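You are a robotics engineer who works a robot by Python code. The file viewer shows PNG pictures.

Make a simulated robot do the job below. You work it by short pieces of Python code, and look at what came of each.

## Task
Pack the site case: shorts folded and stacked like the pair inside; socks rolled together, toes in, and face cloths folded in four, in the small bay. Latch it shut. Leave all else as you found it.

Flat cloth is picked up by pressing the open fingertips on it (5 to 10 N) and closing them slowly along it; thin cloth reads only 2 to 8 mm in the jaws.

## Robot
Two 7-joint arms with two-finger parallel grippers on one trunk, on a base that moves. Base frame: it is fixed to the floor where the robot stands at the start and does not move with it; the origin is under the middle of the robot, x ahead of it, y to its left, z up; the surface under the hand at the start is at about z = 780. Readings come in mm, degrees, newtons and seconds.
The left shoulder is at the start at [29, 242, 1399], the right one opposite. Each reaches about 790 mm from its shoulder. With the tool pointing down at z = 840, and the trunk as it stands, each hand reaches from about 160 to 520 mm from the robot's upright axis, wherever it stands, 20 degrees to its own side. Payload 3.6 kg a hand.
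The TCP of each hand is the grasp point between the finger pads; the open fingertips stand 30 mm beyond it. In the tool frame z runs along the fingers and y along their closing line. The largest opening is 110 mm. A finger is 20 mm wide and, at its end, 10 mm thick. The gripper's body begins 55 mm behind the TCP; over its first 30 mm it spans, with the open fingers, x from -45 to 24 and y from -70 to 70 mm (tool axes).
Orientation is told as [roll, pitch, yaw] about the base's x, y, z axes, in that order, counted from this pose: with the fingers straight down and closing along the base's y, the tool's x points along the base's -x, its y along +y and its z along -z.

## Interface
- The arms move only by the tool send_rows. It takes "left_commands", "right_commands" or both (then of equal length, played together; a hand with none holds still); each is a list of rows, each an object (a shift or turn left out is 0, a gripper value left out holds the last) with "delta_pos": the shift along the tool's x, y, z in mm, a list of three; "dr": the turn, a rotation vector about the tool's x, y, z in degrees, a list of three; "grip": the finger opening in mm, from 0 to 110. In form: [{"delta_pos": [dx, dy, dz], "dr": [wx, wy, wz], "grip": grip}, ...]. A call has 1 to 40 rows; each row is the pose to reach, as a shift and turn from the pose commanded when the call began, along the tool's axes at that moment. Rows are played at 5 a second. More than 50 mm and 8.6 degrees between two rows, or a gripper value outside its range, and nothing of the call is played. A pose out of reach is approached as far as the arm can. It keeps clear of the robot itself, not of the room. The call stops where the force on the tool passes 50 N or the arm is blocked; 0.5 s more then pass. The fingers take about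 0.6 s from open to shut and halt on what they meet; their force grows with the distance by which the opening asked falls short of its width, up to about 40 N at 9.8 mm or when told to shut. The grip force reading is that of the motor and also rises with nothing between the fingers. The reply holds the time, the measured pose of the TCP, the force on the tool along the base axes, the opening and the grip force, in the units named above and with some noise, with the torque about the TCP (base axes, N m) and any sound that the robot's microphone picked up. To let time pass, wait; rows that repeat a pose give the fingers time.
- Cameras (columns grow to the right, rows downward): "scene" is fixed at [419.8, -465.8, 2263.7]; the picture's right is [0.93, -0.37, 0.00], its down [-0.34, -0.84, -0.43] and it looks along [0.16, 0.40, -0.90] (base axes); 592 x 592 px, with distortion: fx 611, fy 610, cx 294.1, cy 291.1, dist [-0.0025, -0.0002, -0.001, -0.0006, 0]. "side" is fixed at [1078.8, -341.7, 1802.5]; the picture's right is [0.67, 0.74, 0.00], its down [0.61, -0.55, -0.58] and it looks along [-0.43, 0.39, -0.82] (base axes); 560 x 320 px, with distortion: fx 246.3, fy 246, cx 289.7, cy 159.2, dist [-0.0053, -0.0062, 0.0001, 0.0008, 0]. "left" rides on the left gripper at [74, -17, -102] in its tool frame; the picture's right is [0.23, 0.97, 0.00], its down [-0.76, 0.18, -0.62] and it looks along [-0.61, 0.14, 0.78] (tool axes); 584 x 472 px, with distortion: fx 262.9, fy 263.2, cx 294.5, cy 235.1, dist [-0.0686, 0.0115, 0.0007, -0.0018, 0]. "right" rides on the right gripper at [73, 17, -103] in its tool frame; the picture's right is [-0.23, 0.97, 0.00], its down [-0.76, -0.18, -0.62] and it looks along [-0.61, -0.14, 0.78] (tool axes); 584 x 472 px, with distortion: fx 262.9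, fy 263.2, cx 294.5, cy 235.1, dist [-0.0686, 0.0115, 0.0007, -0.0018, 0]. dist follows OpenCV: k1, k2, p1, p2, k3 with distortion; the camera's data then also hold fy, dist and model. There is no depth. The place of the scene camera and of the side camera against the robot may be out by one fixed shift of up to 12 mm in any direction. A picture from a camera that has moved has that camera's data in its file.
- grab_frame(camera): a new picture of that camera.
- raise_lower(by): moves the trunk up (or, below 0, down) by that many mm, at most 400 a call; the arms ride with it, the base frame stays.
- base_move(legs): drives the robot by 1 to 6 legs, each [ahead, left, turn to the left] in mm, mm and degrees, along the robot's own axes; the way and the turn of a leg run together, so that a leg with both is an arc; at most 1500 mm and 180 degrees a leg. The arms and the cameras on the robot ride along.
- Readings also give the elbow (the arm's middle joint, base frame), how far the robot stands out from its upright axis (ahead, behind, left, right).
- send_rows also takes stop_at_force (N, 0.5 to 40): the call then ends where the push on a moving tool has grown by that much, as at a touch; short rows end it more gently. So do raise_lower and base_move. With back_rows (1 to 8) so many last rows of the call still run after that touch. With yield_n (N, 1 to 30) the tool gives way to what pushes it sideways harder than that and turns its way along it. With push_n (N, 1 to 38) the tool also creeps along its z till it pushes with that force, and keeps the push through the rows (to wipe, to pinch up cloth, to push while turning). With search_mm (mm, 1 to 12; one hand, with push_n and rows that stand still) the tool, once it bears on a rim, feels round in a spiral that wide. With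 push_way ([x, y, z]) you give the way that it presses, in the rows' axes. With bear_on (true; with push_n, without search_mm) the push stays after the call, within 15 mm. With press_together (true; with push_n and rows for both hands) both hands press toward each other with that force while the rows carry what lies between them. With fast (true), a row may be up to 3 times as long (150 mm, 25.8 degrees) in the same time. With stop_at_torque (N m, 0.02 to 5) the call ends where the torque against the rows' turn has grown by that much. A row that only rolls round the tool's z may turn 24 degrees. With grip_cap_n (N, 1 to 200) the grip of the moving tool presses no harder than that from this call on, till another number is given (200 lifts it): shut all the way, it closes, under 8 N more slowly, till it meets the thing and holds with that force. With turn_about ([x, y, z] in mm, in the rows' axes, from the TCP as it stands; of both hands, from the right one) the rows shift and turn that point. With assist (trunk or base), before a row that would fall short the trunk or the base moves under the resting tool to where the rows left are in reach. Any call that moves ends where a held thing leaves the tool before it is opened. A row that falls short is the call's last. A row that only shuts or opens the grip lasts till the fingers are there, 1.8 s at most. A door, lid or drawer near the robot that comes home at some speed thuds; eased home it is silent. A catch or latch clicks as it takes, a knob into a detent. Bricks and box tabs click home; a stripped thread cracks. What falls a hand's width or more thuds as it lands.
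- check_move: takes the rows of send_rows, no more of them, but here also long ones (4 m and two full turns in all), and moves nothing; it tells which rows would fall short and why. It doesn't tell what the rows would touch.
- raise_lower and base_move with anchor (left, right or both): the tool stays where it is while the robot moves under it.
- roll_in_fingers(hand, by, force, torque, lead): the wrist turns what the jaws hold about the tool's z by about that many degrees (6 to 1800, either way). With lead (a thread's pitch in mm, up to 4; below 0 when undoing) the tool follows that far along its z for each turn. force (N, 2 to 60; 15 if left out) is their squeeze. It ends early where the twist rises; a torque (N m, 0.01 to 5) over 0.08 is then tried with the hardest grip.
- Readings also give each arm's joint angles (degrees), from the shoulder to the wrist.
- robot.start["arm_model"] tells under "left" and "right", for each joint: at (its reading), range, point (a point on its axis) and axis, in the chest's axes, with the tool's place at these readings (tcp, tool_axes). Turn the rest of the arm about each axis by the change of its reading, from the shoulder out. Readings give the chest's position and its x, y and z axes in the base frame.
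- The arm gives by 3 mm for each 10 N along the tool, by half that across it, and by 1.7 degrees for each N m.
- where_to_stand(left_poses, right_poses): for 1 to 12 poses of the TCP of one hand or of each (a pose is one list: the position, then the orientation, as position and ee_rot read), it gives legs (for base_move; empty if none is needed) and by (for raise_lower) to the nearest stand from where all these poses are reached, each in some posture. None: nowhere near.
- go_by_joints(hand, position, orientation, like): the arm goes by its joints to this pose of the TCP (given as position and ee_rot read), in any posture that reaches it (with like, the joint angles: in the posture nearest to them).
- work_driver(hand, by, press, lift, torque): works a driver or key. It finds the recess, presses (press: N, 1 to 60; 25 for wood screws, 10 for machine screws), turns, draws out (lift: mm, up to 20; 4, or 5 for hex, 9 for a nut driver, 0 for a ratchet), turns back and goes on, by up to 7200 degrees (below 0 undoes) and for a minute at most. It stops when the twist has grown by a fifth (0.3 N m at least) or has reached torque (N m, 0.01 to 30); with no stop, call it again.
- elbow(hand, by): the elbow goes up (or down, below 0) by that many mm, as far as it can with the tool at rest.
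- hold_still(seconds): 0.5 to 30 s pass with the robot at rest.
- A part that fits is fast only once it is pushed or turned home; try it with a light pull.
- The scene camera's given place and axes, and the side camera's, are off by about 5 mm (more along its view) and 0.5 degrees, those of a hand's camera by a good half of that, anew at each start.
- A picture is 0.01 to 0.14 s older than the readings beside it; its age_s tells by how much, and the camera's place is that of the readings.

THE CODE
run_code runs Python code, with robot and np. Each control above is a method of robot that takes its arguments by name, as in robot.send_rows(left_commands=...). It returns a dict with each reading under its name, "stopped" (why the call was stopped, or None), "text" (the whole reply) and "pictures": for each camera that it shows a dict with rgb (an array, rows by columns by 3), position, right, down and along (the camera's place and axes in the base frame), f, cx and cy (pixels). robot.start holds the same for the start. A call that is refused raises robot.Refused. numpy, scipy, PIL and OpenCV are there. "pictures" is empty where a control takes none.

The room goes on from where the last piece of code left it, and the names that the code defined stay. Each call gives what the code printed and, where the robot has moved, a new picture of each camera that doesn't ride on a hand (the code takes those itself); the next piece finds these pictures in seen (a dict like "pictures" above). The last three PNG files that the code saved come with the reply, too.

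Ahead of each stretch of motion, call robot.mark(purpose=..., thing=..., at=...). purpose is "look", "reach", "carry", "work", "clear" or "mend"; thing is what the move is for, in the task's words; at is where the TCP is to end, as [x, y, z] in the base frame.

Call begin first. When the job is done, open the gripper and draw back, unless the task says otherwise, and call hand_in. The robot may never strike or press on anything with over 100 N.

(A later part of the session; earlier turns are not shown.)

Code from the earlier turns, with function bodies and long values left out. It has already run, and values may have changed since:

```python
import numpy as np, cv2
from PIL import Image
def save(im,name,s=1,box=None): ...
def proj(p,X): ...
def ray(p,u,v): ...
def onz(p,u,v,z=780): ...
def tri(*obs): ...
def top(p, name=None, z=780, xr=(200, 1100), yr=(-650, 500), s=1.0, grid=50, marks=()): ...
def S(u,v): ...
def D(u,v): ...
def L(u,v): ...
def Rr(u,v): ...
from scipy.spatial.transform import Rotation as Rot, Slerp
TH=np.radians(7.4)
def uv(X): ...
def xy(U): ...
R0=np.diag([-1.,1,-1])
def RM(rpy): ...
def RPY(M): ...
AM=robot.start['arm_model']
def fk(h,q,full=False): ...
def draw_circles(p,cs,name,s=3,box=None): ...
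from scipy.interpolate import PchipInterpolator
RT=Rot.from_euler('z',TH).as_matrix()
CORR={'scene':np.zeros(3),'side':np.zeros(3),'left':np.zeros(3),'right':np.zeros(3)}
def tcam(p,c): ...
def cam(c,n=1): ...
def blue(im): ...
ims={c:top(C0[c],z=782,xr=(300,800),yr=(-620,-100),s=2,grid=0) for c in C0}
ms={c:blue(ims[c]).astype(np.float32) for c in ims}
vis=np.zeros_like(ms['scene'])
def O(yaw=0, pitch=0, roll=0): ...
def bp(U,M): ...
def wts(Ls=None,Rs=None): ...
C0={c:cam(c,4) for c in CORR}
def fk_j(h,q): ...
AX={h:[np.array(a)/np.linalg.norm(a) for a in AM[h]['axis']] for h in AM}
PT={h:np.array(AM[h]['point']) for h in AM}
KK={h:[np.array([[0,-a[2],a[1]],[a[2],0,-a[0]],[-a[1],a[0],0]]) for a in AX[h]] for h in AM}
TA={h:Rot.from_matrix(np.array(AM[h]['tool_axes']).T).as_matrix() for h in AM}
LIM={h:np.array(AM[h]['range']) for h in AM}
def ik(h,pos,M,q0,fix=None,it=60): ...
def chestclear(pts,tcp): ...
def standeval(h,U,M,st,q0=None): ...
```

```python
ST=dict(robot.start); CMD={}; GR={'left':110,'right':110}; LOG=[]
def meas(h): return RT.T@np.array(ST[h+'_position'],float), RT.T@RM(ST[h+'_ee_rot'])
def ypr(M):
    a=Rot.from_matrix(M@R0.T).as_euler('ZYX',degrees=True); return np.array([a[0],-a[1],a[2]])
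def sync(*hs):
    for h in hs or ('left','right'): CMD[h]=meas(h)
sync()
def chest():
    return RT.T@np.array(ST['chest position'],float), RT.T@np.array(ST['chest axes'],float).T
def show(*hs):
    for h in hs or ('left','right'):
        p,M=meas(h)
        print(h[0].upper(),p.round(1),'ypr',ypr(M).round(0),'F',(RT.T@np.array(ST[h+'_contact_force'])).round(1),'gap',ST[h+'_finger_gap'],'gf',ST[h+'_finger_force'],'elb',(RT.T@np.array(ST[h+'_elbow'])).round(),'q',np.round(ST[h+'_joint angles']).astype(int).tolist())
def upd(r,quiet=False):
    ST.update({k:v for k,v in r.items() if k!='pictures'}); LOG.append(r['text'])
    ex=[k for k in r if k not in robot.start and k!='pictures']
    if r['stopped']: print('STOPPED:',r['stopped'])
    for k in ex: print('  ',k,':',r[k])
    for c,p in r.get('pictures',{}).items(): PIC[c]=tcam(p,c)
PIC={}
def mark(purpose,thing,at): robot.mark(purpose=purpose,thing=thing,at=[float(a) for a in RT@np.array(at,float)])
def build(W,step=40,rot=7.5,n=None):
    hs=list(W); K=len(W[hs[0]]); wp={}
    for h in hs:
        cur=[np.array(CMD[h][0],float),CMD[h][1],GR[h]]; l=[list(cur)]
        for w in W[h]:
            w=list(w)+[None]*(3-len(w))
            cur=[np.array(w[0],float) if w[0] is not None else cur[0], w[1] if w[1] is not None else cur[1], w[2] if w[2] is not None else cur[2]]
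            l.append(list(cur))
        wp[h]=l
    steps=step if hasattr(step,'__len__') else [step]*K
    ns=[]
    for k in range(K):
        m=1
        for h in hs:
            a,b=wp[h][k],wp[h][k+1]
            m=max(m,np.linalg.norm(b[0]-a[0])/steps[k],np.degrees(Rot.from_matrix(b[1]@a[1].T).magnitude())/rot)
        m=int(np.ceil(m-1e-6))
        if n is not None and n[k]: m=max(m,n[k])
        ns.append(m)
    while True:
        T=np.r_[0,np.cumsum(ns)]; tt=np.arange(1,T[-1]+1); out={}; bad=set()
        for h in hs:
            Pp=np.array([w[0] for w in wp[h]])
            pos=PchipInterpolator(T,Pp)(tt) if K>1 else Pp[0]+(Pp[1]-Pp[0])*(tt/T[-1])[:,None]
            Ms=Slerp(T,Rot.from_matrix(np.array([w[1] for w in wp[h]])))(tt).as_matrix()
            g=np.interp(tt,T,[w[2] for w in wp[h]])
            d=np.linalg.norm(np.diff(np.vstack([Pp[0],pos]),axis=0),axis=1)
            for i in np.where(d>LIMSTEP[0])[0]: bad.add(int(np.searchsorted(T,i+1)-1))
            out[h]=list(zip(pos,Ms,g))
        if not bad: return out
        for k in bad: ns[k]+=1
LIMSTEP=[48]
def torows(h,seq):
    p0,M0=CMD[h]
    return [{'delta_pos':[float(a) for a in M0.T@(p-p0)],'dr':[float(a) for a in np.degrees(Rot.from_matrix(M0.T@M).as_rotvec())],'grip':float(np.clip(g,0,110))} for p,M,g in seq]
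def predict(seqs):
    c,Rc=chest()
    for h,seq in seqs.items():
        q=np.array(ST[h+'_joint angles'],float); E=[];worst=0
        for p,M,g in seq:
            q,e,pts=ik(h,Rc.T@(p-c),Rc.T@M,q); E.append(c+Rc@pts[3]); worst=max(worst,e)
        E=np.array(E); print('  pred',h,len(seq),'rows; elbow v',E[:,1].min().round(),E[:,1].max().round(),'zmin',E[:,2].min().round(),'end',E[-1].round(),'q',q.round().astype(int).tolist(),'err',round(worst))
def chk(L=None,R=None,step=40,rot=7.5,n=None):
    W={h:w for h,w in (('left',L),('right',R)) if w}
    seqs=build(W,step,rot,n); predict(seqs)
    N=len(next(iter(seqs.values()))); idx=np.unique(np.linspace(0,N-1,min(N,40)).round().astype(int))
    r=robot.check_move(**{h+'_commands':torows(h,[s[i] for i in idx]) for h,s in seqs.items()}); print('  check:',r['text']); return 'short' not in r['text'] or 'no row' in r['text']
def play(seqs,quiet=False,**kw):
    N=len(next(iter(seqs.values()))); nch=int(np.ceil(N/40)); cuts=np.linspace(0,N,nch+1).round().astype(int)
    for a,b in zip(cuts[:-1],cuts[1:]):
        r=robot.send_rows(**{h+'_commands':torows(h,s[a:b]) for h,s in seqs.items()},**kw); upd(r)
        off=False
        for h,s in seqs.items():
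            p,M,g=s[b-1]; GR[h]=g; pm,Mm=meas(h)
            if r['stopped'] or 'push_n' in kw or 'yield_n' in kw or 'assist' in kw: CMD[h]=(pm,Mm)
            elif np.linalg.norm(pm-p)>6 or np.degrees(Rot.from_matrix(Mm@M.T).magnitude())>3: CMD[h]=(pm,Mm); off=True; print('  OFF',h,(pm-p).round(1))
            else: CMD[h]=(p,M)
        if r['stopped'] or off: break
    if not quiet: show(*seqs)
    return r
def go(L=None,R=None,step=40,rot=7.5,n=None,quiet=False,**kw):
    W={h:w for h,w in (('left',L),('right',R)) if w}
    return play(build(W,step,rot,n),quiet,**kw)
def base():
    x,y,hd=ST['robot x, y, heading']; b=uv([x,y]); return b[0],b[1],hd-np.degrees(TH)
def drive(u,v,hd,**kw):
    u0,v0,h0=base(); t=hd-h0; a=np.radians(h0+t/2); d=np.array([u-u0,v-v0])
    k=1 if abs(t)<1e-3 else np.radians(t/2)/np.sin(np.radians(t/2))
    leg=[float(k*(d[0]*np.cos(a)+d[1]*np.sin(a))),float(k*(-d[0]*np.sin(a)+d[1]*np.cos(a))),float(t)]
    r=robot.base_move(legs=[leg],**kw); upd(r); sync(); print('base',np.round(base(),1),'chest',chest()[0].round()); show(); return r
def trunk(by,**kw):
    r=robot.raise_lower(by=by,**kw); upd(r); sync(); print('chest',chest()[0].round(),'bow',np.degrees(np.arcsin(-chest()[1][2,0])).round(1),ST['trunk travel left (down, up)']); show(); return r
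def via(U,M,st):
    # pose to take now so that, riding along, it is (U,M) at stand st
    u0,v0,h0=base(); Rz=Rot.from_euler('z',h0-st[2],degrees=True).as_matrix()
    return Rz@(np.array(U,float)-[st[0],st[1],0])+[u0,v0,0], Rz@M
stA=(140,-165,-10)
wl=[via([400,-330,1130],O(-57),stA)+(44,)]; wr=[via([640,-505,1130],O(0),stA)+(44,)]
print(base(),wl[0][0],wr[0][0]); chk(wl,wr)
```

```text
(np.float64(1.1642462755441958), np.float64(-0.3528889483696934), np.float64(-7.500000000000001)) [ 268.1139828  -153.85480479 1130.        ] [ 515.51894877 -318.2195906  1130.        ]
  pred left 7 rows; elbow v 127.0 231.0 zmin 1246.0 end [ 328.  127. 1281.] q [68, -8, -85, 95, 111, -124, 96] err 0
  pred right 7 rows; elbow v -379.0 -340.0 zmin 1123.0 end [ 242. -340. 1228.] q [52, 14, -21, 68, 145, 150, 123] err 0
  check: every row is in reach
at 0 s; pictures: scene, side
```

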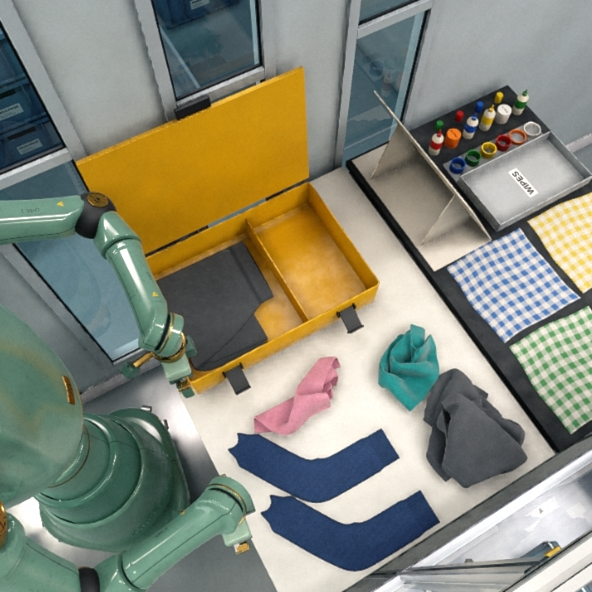

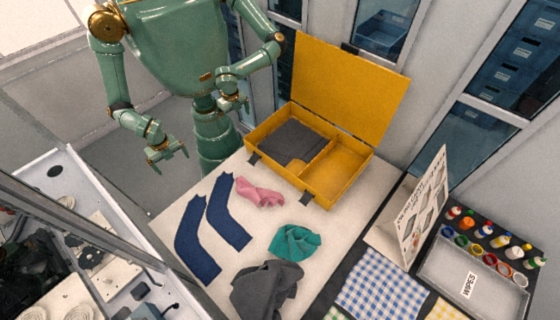

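```python
mark('reach','socks',[400,-330,890])
go(wl,wr)
C1={c:cam(c,4) for c in ('scene','side')}
drive(*stA)
```

```text
   left joints allow a turn about the tool's z of : [280.0, -80.0]
   right joints allow a turn about the tool's z of : [70.0, -300.0]
L [ 268.3 -153.9 1129.6] ypr [-55.  -0.   0.] F [-0.  -0.1 -0.1] gap 44.1 gf 0.0 elb [ 329.  126. 1283.] q [69, -8, -85, 95, 111, -124, 96]
R [ 515.8 -318.  1130.4] ypr [ 3. -0.  0.] F [ 0.1 -0.   0.2] gap 44.1 gf 0.0 elb [ 243. -337. 1228.] q [52, 13, -20, 68, 142, 152, 121]
base [ 132.2 -163.   -10.1] chest [ 145. -166. 1399.]
L [ 396.4 -330.6 1129.5] ypr [-57.  -0.   0.] F [-0.  -0.1  0. ] gap 44.1 gf 0.0 elb [ 470.  -53. 1283.] q [69, -8, -85, 95, 111, -124, 96]
R [ 636.  -506.1 1129.6] ypr [-0. -0. -0.] F [ 0.1  0.1 -0.1] gap 44.1 gf 0.0 elb [ 361. -512. 1227.] q [52, 13, -20, 68, 142, 152, 121]
at 5 s; pictures: scene, side
```

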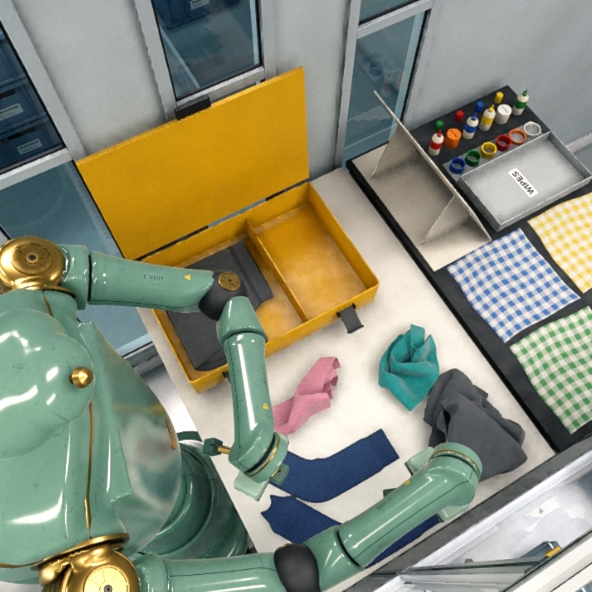

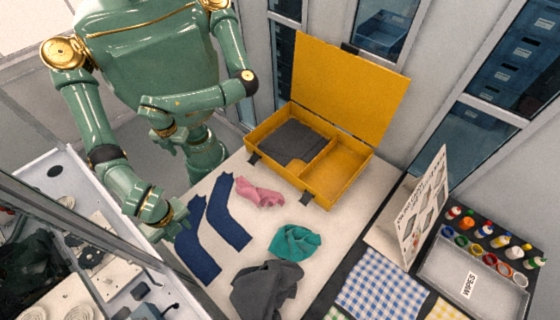

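```python
H1={c:cam(c,3) for c in ('left','right')}
trunk(-240)
print(ST['stands out'])
H2={c:cam(c,3) for c in ('left','right')}
def row(*ims):
    h=max(i.shape[0] for i in ims)
    return np.hstack([np.pad(i,((0,h-i.shape[0]),(0,4),(0,0))) for i in ims])
save(row(H2['left']['rgb'],H2['right']['rgb']),'a.png')
save(row(top(H1['left'],z=783,xr=(280,800),yr=(-640,-100),s=1.1),top(H1['right'],z=783,xr=(280,800),yr=(-640,-100),s=1.1)),'b.png')
save(row(top(H2['left'],z=783,xr=(280,800),yr=(-640,-100),s=1.1),top(H2['right'],z=783,xr=(280,800),yr=(-640,-100),s=1.1)),'c.png')
```

```text
chest [ 197. -175. 1159.] bow 10.0 [-272.0, 491.0]
L [ 395.6 -330.5  890. ] ypr [-58.  -0.  -0.] F [-0.1 -0.1 -0.3] gap 44.1 gf 0.0 elb [ 534.  -90. 1165.] q [103, -13, -106, 103, 115, -87, 94]
R [ 635.5 -505.7  890.6] ypr [ 0. -0. -0.] F [0.  0.1 0.3] gap 44.1 gf 0.0 elb [ 376. -561.  965.] q [55, 22, -27, 87, 144, 164, 122]
[610.0, 310.0, 310.0, 420.0]
at 8 s; pictures: scene, side, a.png, b.png, c.png
```

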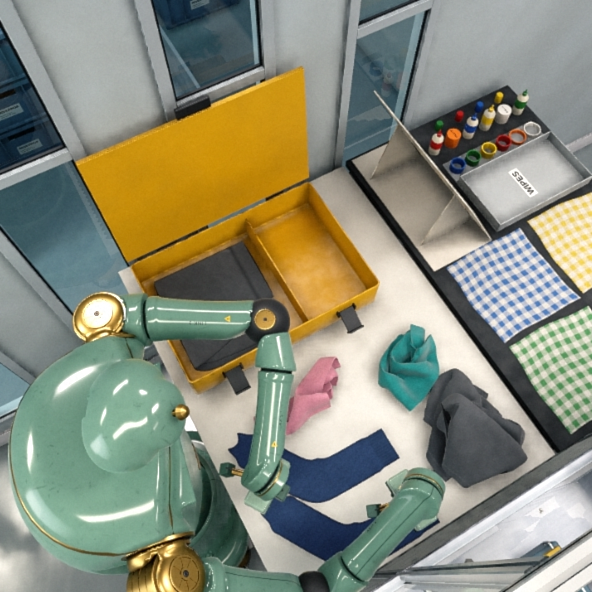

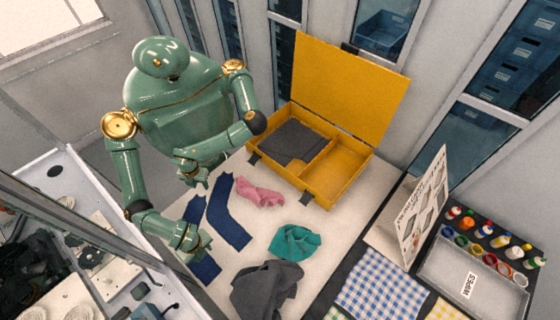

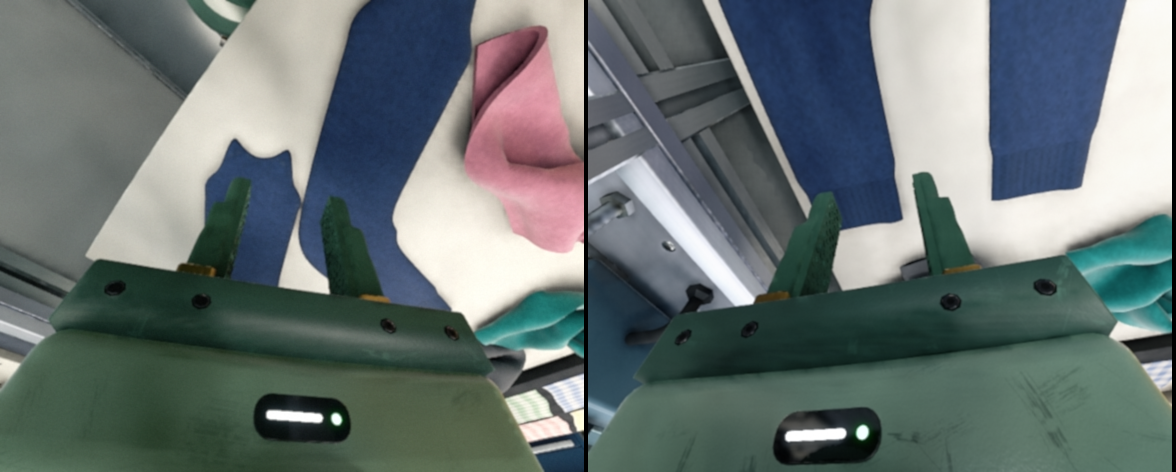

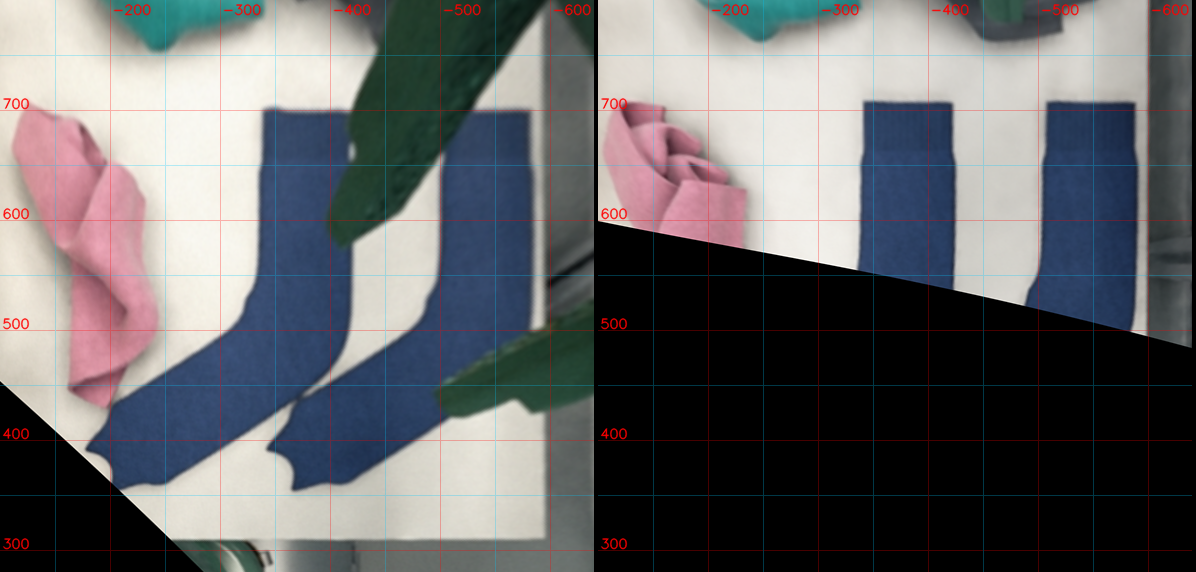

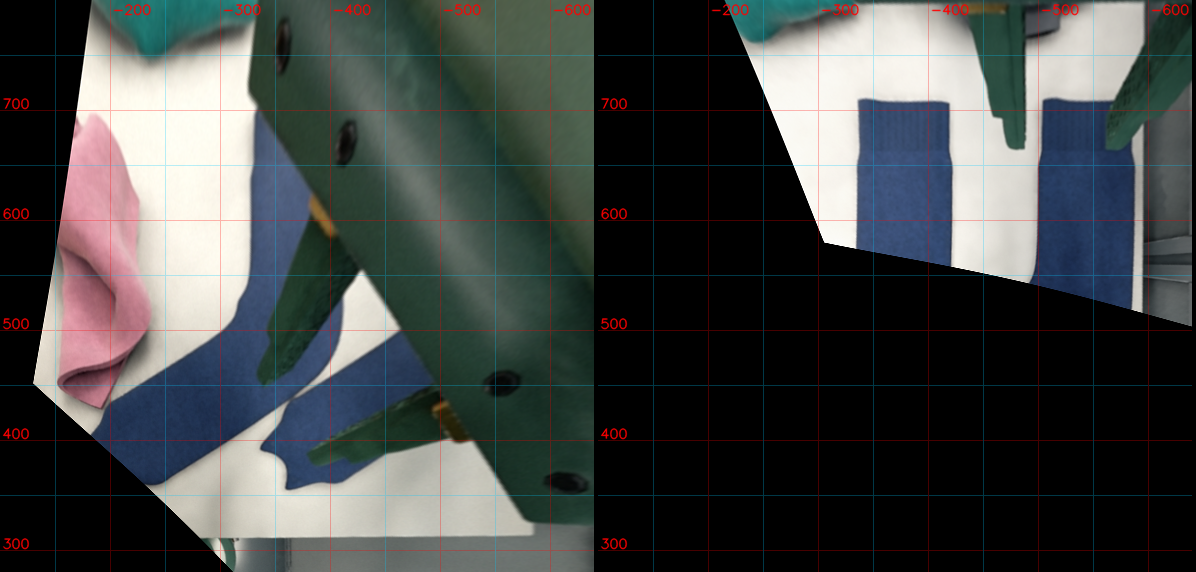

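```python
a=[([398,-388,826],O(-57),46)]; b=[([680,-534,826],O(0),46)]
chk(a,b)
chk(a+[([398,-388,812],),([410,-350,900],),([398,-222,830],)],b+[([680,-534,812],),([668,-490,900],),([680,-368,830],)])
```

```text
pred left 3 rows; elbow v -133.0 -105.0 zmin 1108.0 end [ 501. -133. 1108.] q [92, -23, -110, 83, 109, -86, 86] err 0
  pred right 3 rows; elbow v -540.0 -502.0 zmin 952.0 end [ 399. -502.  955.] q [54, 9, -10, 65, 142, 138, 123] err 0
  check: every row is in reach
  pred left 12 rows; elbow v -133.0 -7.0 zmin 1095.0 end [ 563.   -7. 1123.] q [96, 3, -115, 122, 97, -84, 101] err 1
  pred right 12 rows; elbow v -533.0 -414.0 zmin 944.0 end [ 404. -414.  944.] q [52, -6, -18, 70, 131, 144, 133] err 0
  check: left hand would fall short: row 10, 11, 12 (row 10: the arm would meet the robot's body; short by 11.0 mm and 0.0 degrees; the last pose is in reach with the trunk moved by 50.0 mm; with assist the robot looks for a place from which the rows are in reach)
at 8 s; pictures: scene, side
```

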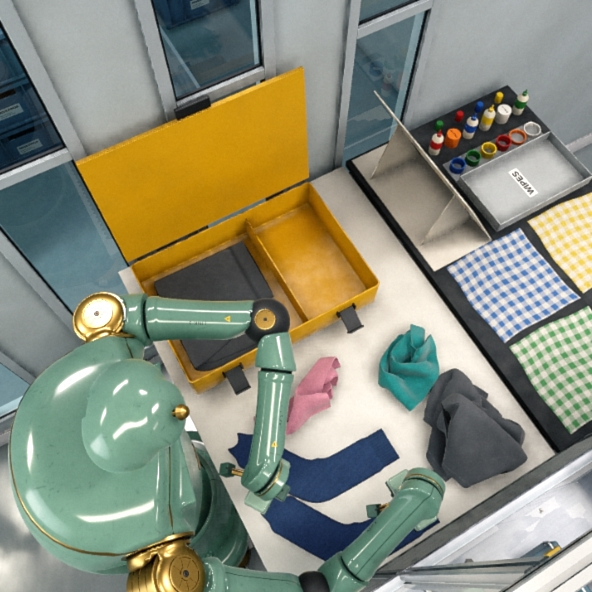

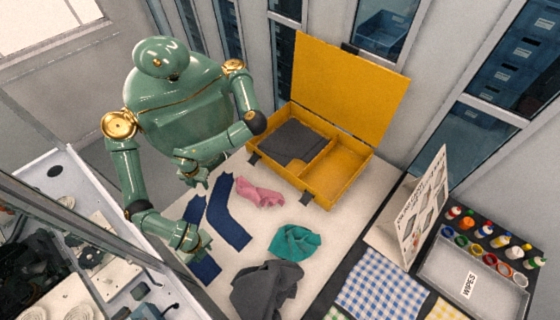

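```python
a=[([403,-392,826],O(-147),44)]; b=[([680,-534,826],O(0),46)]
chk(a,b)
chk(a+[([403,-392,812],),([415,-350,900],),([403,-226,830],)],b+[([680,-534,812],),([668,-490,900],),([680,-368,830],)])
```

```text
pred left 12 rows; elbow v -122.0 -93.0 zmin 1065.0 end [ 497. -122. 1065.] q [82, -21, -102, 81, 105, -98, -2] err 0
  pred right 12 rows; elbow v -556.0 -505.0 zmin 953.0 end [ 398. -505.  956.] q [54, 10, -11, 65, 143, 137, 123] err 0
  check: every row is in reach
  pred left 21 rows; elbow v -122.0 16.0 zmin 1054.0 end [ 555.   16. 1067.] q [85, 7, -106, 121, 98, -100, 11] err 0
  pred right 21 rows; elbow v -557.0 -417.0 zmin 944.0 end [ 405. -417.  944.] q [52, -6, -19, 70, 132, 144, 134] err 0
  check: every row is in reach
at 8 s; pictures: scene, side
```

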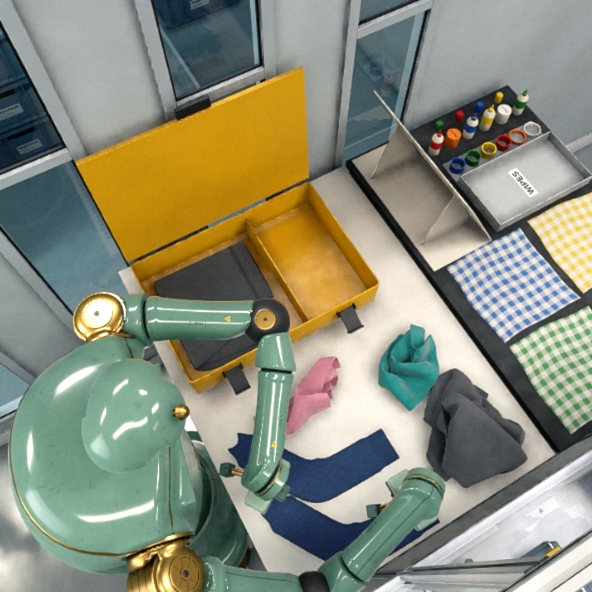

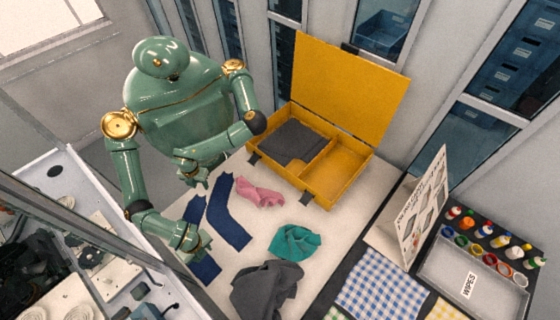

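```python
mark('reach','socks',[403,-392,813])
go([([403,-392,822],O(-147),44)],[([680,-534,822],O(0),46)])
def hold(hs,n,g=None,**kw):
    # rows that stand still, the grip going to g
    seqs={}
    for h in hs:
        g1=GR[h] if g is None else (g[h] if isinstance(g,dict) else g)
        seqs[h]=[(CMD[h][0],CMD[h][1],GR[h]+(g1-GR[h])*(i+1)/n) for i in range(n)]
    return play(seqs,**kw)
LR=('left','right')
t0=ST['t']; r=hold(LR,3,push_n=7); print(r['text'])
def hands(name='a.png',s=1):
    global H
    H={c:cam(c,2) for c in LR}; save(row(H['left']['rgb'],H['right']['rgb']),name,s)
hands()
```

```text
left joints allow a turn about the tool's z of : [90.0, -170.0]
   right joints allow a turn about the tool's z of : [10.0, -310.0]
L [ 403.8 -392.   821.9] ypr [-147.   -0.   -0.] F [-0.1 -0.1  0.1] gap 44.1 gf 0.0 elb [ 496. -123. 1065.] q [82, -21, -103, 81, 104, -97, -3]
R [ 680.1 -533.7  821.1] ypr [ 0. -0.  1.] F [-0.1  0.2  0.1] gap 46.7 gf 0.1 elb [ 398. -500.  954.] q [54, 9, -9, 64, 142, 137, 123]
   left_mean force : [0.15, -0.19, 0.51]
   right_mean force : [-0.19, 0.28, 1.91]
   left joints allow a turn about the tool's z of : [10.0, -100.0]
   right joints allow a turn about the tool's z of : [0.0, -310.0]
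L [ 403.4 -391.4  815.1] ypr [-147.   -0.    0.] F [ 0.2 -0.2  2. ] gap 44.1 gf 0.0 elb [ 494. -123. 1061.] q [82, -21, -104, 80, 103, -97, -3]
R [ 680.3 -533.3  815. ] ypr [ 0. -0.  0.] F [-1.2  1.   3. ] gap 46.0 gf 0.1 elb [ 397. -496.  953.] q [54, 8, -8, 63, 142, 135, 123]
t: 12.4
left_position: [450.5, -336.2, 815.1]
left_ee_rot: [0.0, 0.0, -139.5]
left_contact_force: [0.2, -0.2, 2.0]
left_mean force: [0.15, -0.19, 0.51]
left_torque: [0.02, 0.0, 0.0]
left_finger_gap: 44.1
left_finger_force: 0.0
left_joint angles: [81.5, -20.9, -103.7, 80.0, 103.3, -96.6, -3.1]
left_elbow: [506.0, -58.1, 1061.1]
right_position: [743.3, -441.2, 815.0]
right_ee_rot: [0.4, 0.0, 7.6]
right_contact_force: [-1.3, 0.8, 3.0]
right_mean force: [-0.19, 0.28, 1.91]
right_torque: [-0.27, -0.05, -0.11]
right_finger_gap: 46.0
right_finger_force: 0.1
right_joint angles: [53.6, 8.0, -8.0, 63.3, 141.9, 134.8, 123.2]
right_elbow: [458.1, -441.0, 953.1]
left joints allow a turn about the tool's z of: [10.0, -100.0]
right joints allow a turn about the tool's z of: [0.0, -310.0]
trunk travel left (down, up): [-272.0, 491.0]
robot x, y, heading: [151.9, -144.5, -2.7]
stands out: [660.0, 310.0, 310.0, 340.0]
chest position: [217.6, -148.2, 1159.7]
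chest axes: [[0.9839, -0.046, -0.1729], [0.0467, 0.9989, -0.0001], [0.1728, -0.008, 0.9849]]
at 13 s; pictures: scene, side, a.png
```

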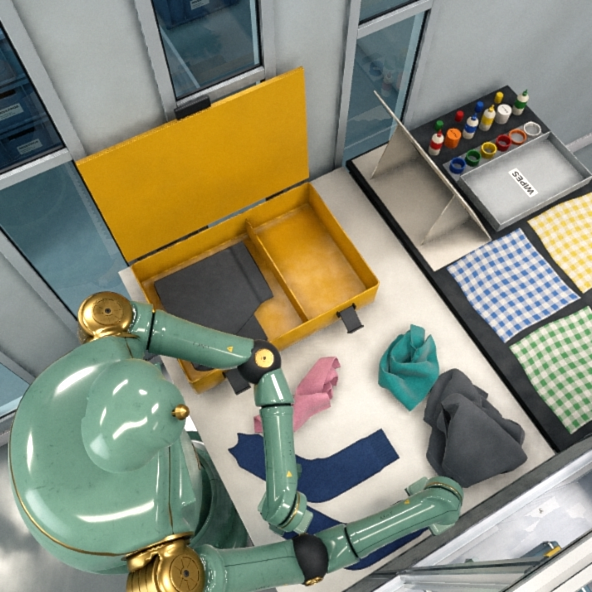

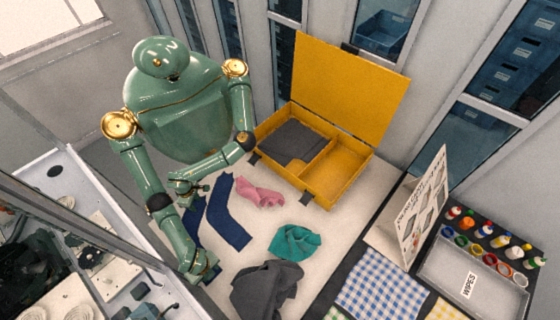

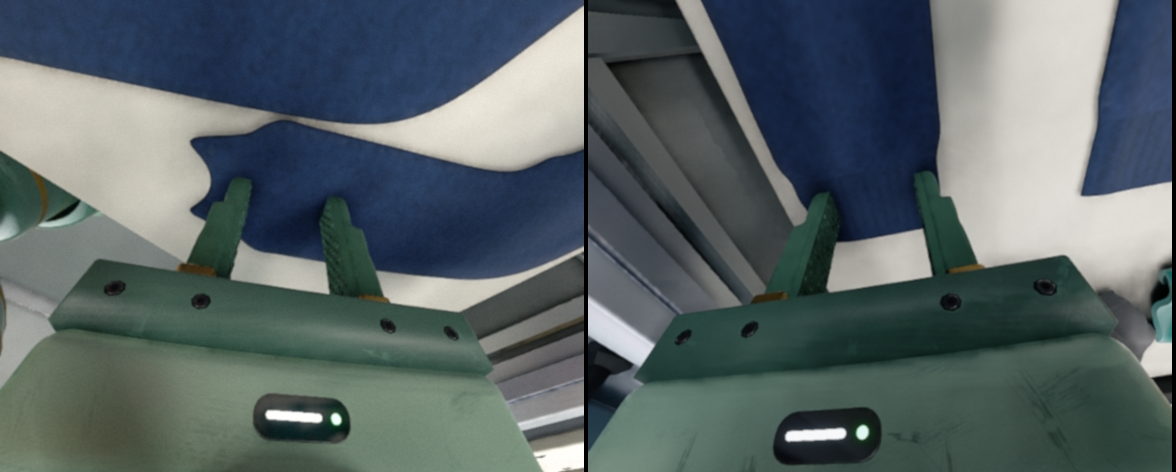

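```python
def upd(r,quiet=False):
    ST.update({k:v for k,v in r.items() if k!='pictures'}); LOG.append(r['text'])
    ex=[k for k in r if k not in robot.start and k!='pictures' and 'joints allow' not in k and 'mean force' not in k]
    if r['stopped']: print('STOPPED:',r['stopped'])
    for k in ex: print('  ',k,':',r[k])
    for c,p in r.get('pictures',{}).items(): PIC[c]=tcam(p,c)
def pinch(hs,F=7,n0=3,n=8,g=0,**kw):
    seqs={h:[(CMD[h][0],CMD[h][1],GR[h])]*n0+[(CMD[h][0],CMD[h][1],GR[h]+(g-GR[h])*(i+1)/n) for i in range(n)]+[(CMD[h][0],CMD[h][1],g)] for h in hs}
    return play(seqs,push_n=F,**kw)
mark('work','socks',[403,-392,813])
r=pinch(LR); print(ST['t'])
hands()
```

```text
L [ 403.1 -391.6  814.7] ypr [-147.   -0.    0.] F [0.3 0.7 5.7] gap 3.4 gf 14.9 elb [ 494. -123. 1060.] q [81, -21, -104, 80, 103, -96, -3]
R [ 679.8 -533.   814.8] ypr [0. 0. 0.] F [-0.4 -0.5  7.6] gap 3.0 gf 39.8 elb [ 398. -494.  951.] q [53, 8, -7, 64, 141, 135, 123]
31.1
at 31 s; pictures: scene, side, a.png
```

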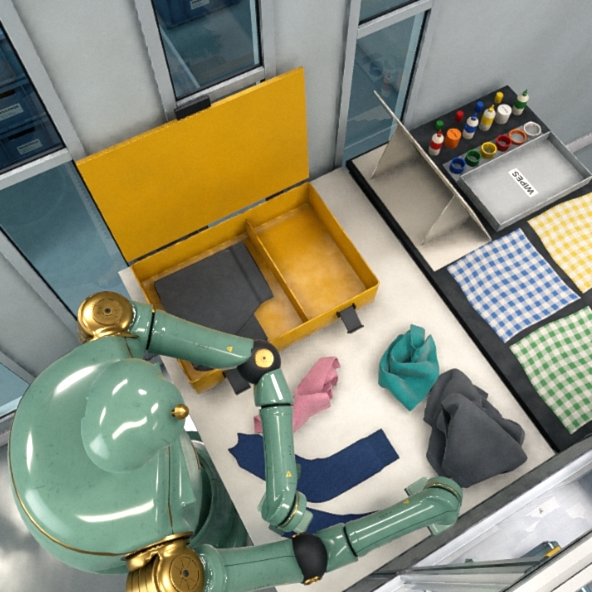

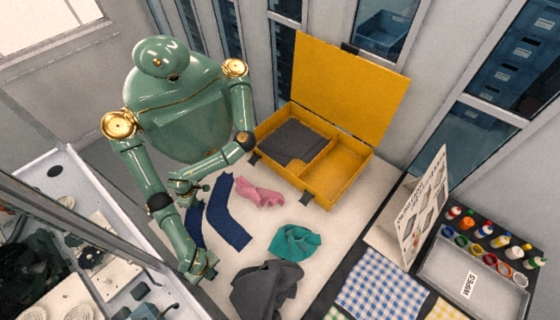

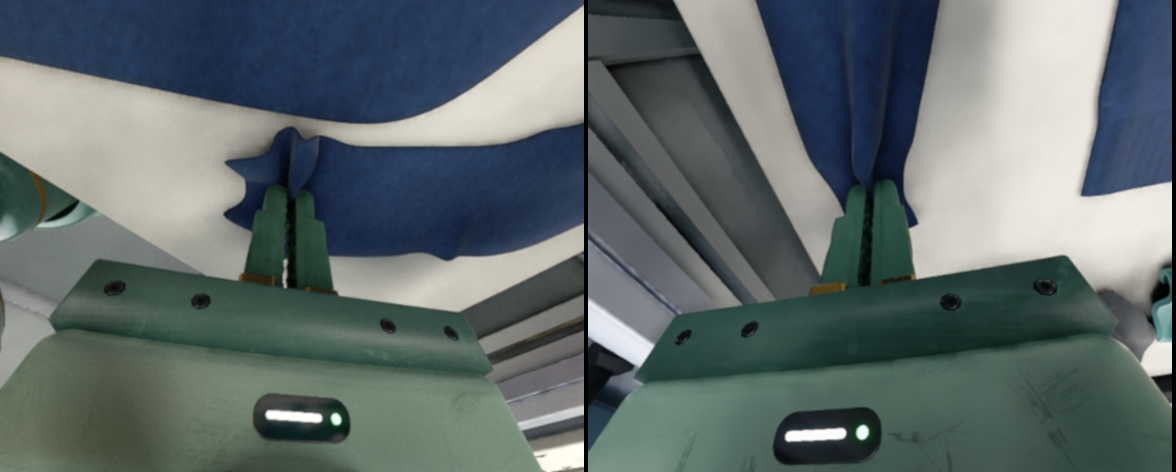

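```python
a=[([398,-385,860],),([385,-325,950],)]; b=[([674,-527,860],),([658,-467,950],)]
mark('carry','socks',[403,-226,818])
if chk(a,b,step=25):
    go(a,b,step=25)
hands()
def views(name='b.png',n=2,bs=(200,330,500,592),bd=(130,120,360,320)):
    global V
    V={c:cam(c,n) for c in ('scene','side')}
    A=Image.fromarray(V['scene']['rgb']).crop(bs); B=Image.fromarray(V['side']['rgb']).crop(bd)
    A=A.resize((int(A.width*600/A.height),600),Image.BICUBIC); B=B.resize((int(B.width*600/B.height),600),Image.BICUBIC)
    save(row(np.array(A),np.array(B)),name)
views()
```

```text
pred left 7 rows; elbow v -121.0 -80.0 zmin 1075.0 end [ 538.  -80. 1160.] q [101, -11, -94, 107, 122, -104, 13] err 0
  pred right 7 rows; elbow v -564.0 -504.0 zmin 956.0 end [ 412. -564. 1019.] q [68, 23, -38, 83, 157, 164, 132] err 0
  check: every row is in reach
STOPPED: stopped in row 7 (right hand): the arm was blocked; the commanded pose is now the measured one
   the right forearm leant on something, up to 14 N : 
   stops so far : 1
   stopped in row 7 (right hand) : the arm was blocked; the commanded pose is now the measured one
L [ 385.7 -329.2  943.6] ypr [-147.   -0.    0.] F [ 0.3  0.1 -0.2] gap 3.4 gf 15.2 elb [ 537.  -84. 1159.] q [101, -12, -95, 106, 121, -103, 13]
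R [ 659.7 -472.   941.7] ypr [-0.  0.  0.] F [-0.3  0.3 -0.3] gap 3.0 gf 39.9 elb [ 411. -562. 1012.] q [66, 22, -36, 83, 154, 165, 130]
at 34 s; pictures: scene, side, a.png, b.png
```

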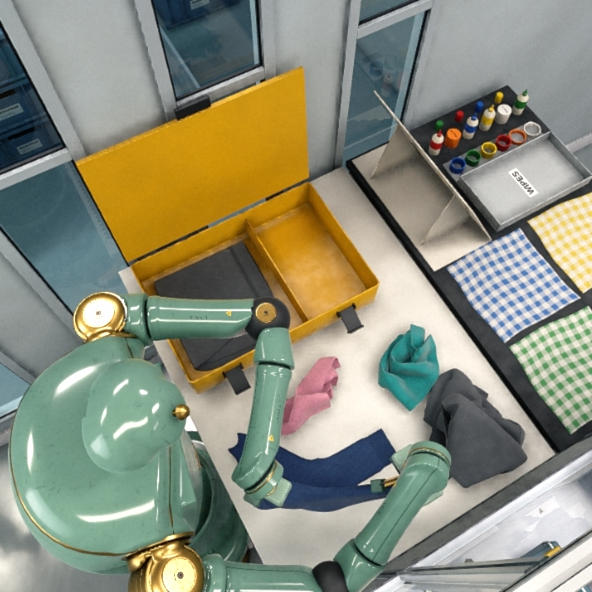

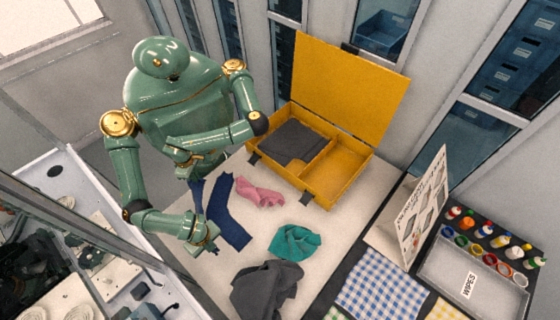

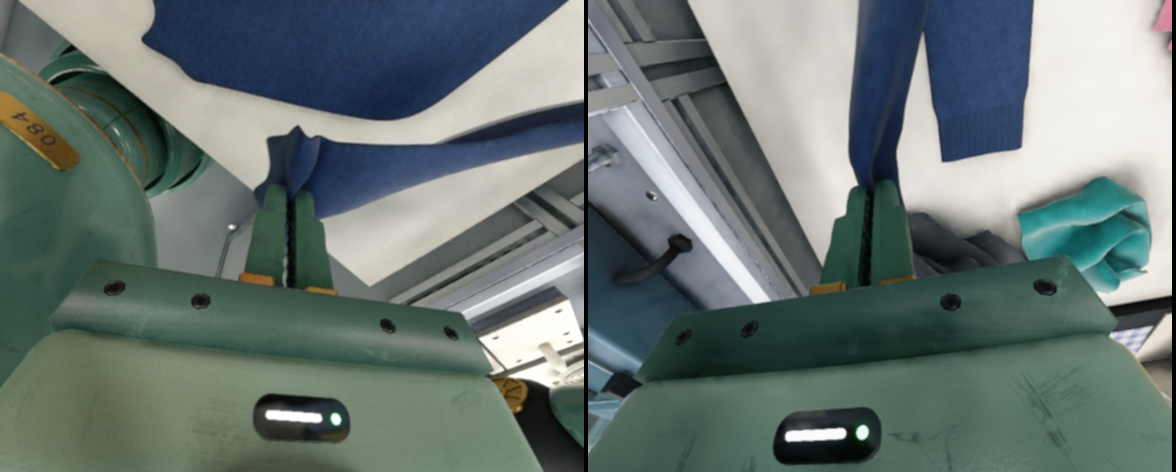

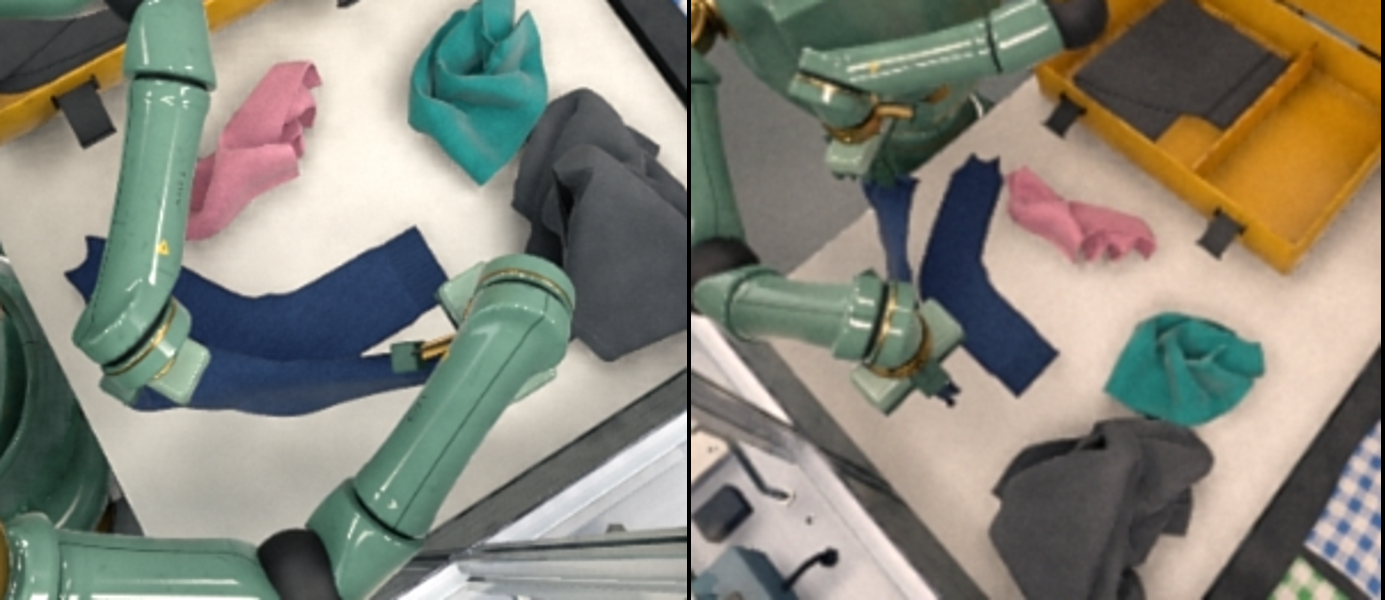

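```python
def predict(seqs,verbose=True):
    c,Rc=chest(); ok=True
    for h,seq in seqs.items():
        q=np.array(ST[h+'_joint angles'],float); E=[];Wr=[];worst=0; bad=[]
        e0=(RT.T@np.array(ST[h+'_elbow']))[1]
        for p,M,g in seq:
            q,e,pts=ik(h,Rc.T@(p-c),Rc.T@M,q,it=25); el=c+Rc@pts[3]; wr=c+Rc@pts[5]; E.append(el); Wr.append(wr); worst=max(worst,e)
            if el[1]<min(-538,e0-1): bad.append('elbow-wall')
            if wr[1]<-548: bad.append('wrist-wall')
            for s in np.linspace(0,1,6):
                X=el+(wr-el)*s
                if X[0]>260 and X[2]<845: bad.append('arm-table')
                if 295<X[0]<925 and -100<X[1]<370 and X[2]<950: bad.append('arm-case')
                if LID[0] and 295<X[0]<925 and X[1]>255+0.15*(X[2]-885) and X[2]<1340: bad.append('arm-lid')
            for loc in ([74,17*(1 if h=='right' else -1),-102],[24,70,-55],[24,-70,-55],[-45,70,-55],[-45,-70,-55]):
                X=p+M@np.array(loc); rad=25 if loc[0]==74 else 0
                if X[1]-rad<-606: bad.append('hand-wall')
                if X[0]>315 and X[2]-rad<786: bad.append('hand-table')
        E=np.array(E)
        if verbose or bad: print('  pred',h,len(seq),'rows; elbow v',E[:,1].min().round(),E[:,1].max().round(),'zmin',E[:,2].min().round(),'q',q.round().astype(int).tolist(),'err',round(worst),sorted(set(bad)))
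        ok&=not bad
    return ok
LID=[True]
def chks(seqs):
    ok=predict(seqs)
    N=len(next(iter(seqs.values()))); idx=np.unique(np.linspace(0,N-1,min(N,40)).round().astype(int))
    r=robot.check_move(**{h+'_commands':torows(h,[s[i] for i in idx]) for h,s in seqs.items()})
    good='every row is in reach' in r['text']
    if not good: print('  check:',r['text'])
    return ok and good
def chk(L=None,R=None,step=40,rot=7.5,n=None):
    return chks(build({h:w for h,w in (('left',L),('right',R)) if w},step,rot,n))
class Halt(Exception): pass
def mv(L=None,R=None,step=40,rot=7.5,n=None,force=False,**kw):
    seqs=build({h:w for h,w in (('left',L),('right',R)) if w},step,rot,n)
    if not chks(seqs) and not force: raise Halt('not moved')
    r=play(seqs,**kw)
    if r['stopped'] and 'stop_at_force' not in kw: raise Halt('stopped')
    return r
mv([([392,-268,885],)],[([669,-410,885],)],step=25)
hands(); views()
```

```text
pred left 4 rows; elbow v -72.0 -33.0 zmin 1117.0 q [94, -2, -102, 117, 109, -100, 15] err 0 []
  pred right 4 rows; elbow v -547.0 -499.0 zmin 971.0 q [59, 10, -32, 79, 147, 156, 136] err 0 []
   stops so far : 1
L [ 391.8 -268.4  884.8] ypr [-147.   -0.    0.] F [ 0.4 -0.2 -0.2] gap 3.4 gf 14.4 elb [ 555.  -34. 1120.] q [94, -2, -102, 118, 109, -99, 14]
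R [ 668.9 -410.2  884.6] ypr [-0.  0.  0.] F [-0.1  0.3  0.1] gap 3.0 gf 39.8 elb [ 413. -496.  970.] q [58, 10, -32, 79, 146, 157, 135]
at 35 s; pictures: scene, side, a.png, b.png
```

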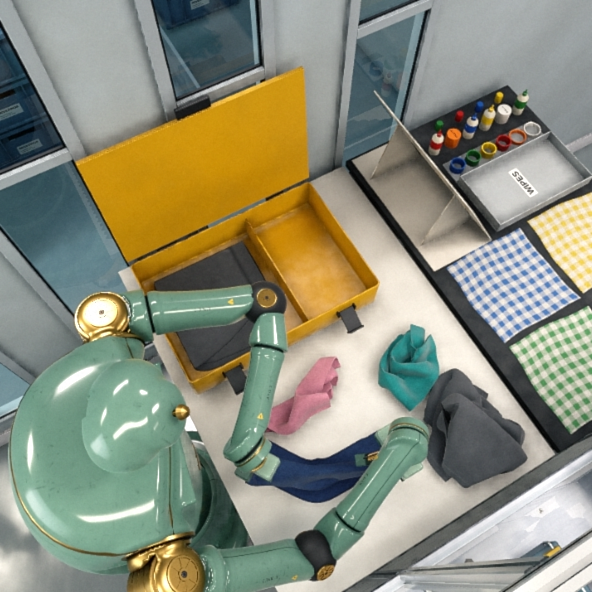

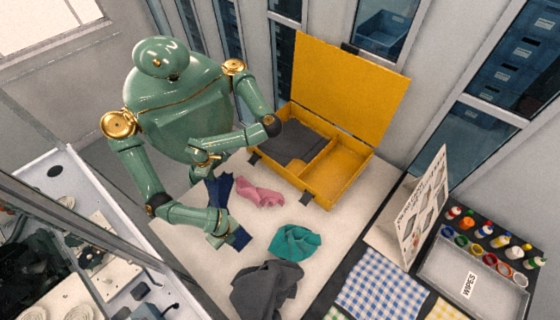

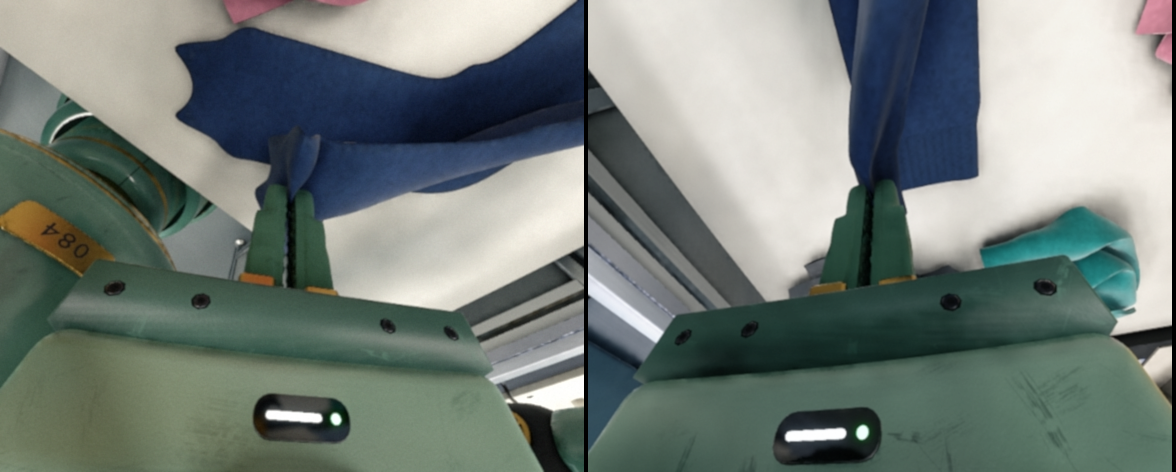

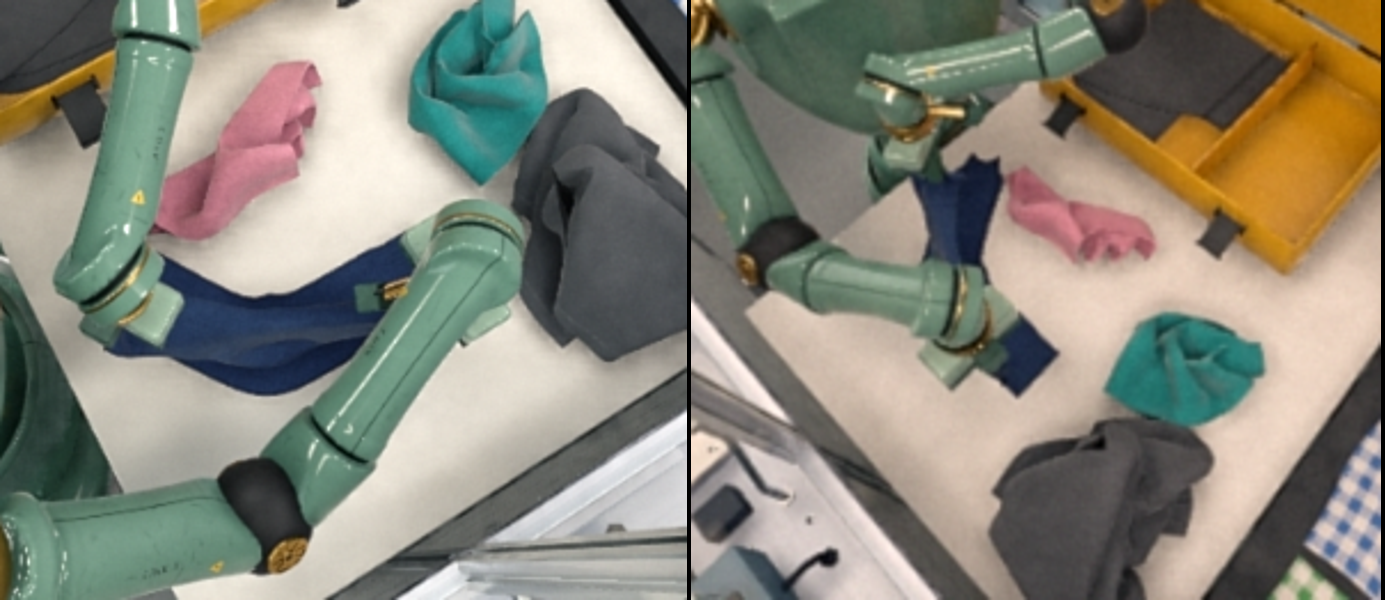

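```python
def epi(pa,u,v,pb,zs,name,s=3,box=None):
    im=np.array(Image.fromarray(pb['rgb']).resize((pb['rgb'].shape[1]*s,pb['rgb'].shape[0]*s),Image.BICUBIC))
    for z in zs:
        X=onz(pa,u,v,z); q=((proj(pb,X)+0.5)*s).astype(int); cv2.circle(im,tuple(int(a) for a in q),3,(255,0,0),-1); cv2.putText(im,str(z),(int(q[0])+5,int(q[1])),cv2.FONT_HERSHEY_SIMPLEX,0.4,(255,255,0),1,cv2.LINE_AA)
    if box: im=im[box[1]*s:box[3]*s,box[0]*s:box[2]*s]
    if name: Image.fromarray(im).save(name)
    return im
def gam(im,g=0.6): return (255*(im/255.)**g).astype(np.uint8)
for z in (790,820): print(onz(V['scene'],322,490,z))
A=epi(V['scene'],322,490,H['left'],[785,800,815,830,845],None,3,(330,60,584,250))
B=top(V['scene'],z=790,xr=(340,740),yr=(-480,-160),s=1.5)
save(row(gam(A),gam(B)),'a.png')
```

```text
[ 508.08096033 -391.70917584  790.        ]
[ 505.09316644 -394.36126873  820.        ]
at 35 s; pictures: a.png
```

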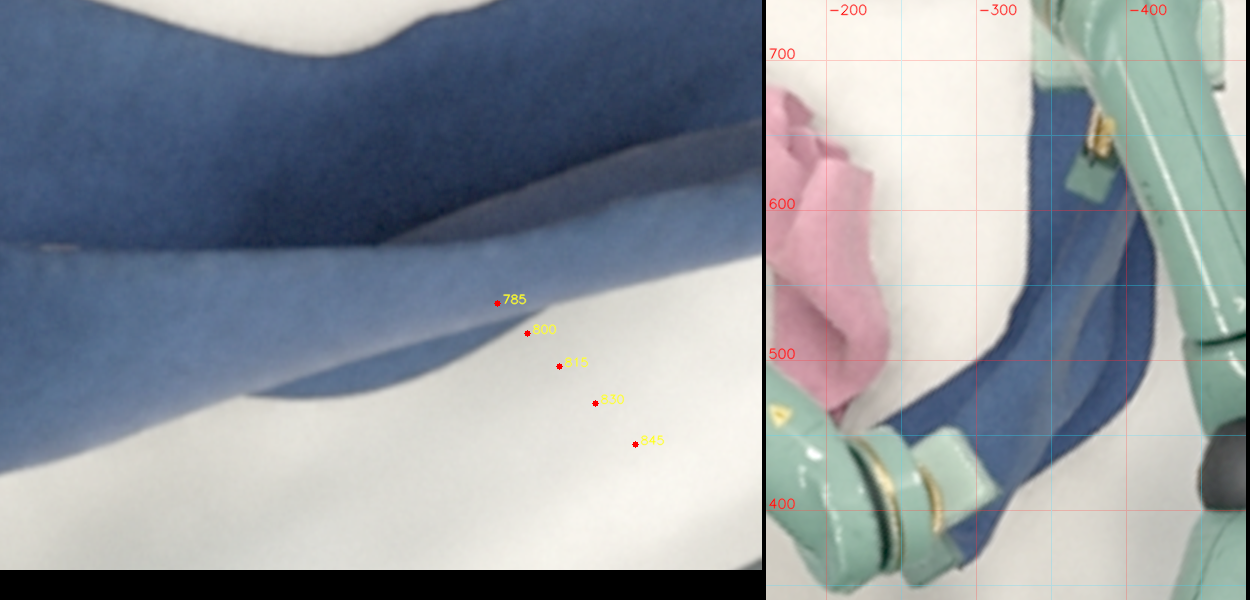

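```python
d=np.array([277,-142,0])
a=[[386,-290,882],[388,-281,860],[396,-252,836],[403,-227,819]]
mv([(p,) for p in a],[(np.array(p)+d,) for p in a],step=18)
hands(); views()
```

```text
pred left 9 rows; elbow v -55.0 10.0 zmin 1072.0 q [86, 6, -109, 120, 96, -96, 11] err 0 []
  pred right 9 rows; elbow v -512.0 -433.0 zmin 945.0 q [52, -2, -24, 69, 142, 139, 142] err 0 []
   stops so far : 1
L [ 402.7 -227.4  820.1] ypr [-147.   -0.    0.] F [-0.2 -0.8  3.1] gap 3.4 gf 15.0 elb [ 556.    9. 1072.] q [86, 6, -109, 120, 96, -96, 11]
R [ 679.5 -369.3  818.7] ypr [0. 0. 0.] F [-0.9  0.   1.7] gap 3.0 gf 39.5 elb [ 403. -429.  943.] q [52, -3, -23, 69, 140, 139, 140]
at 38 s; pictures: scene, side, a.png, b.png
```

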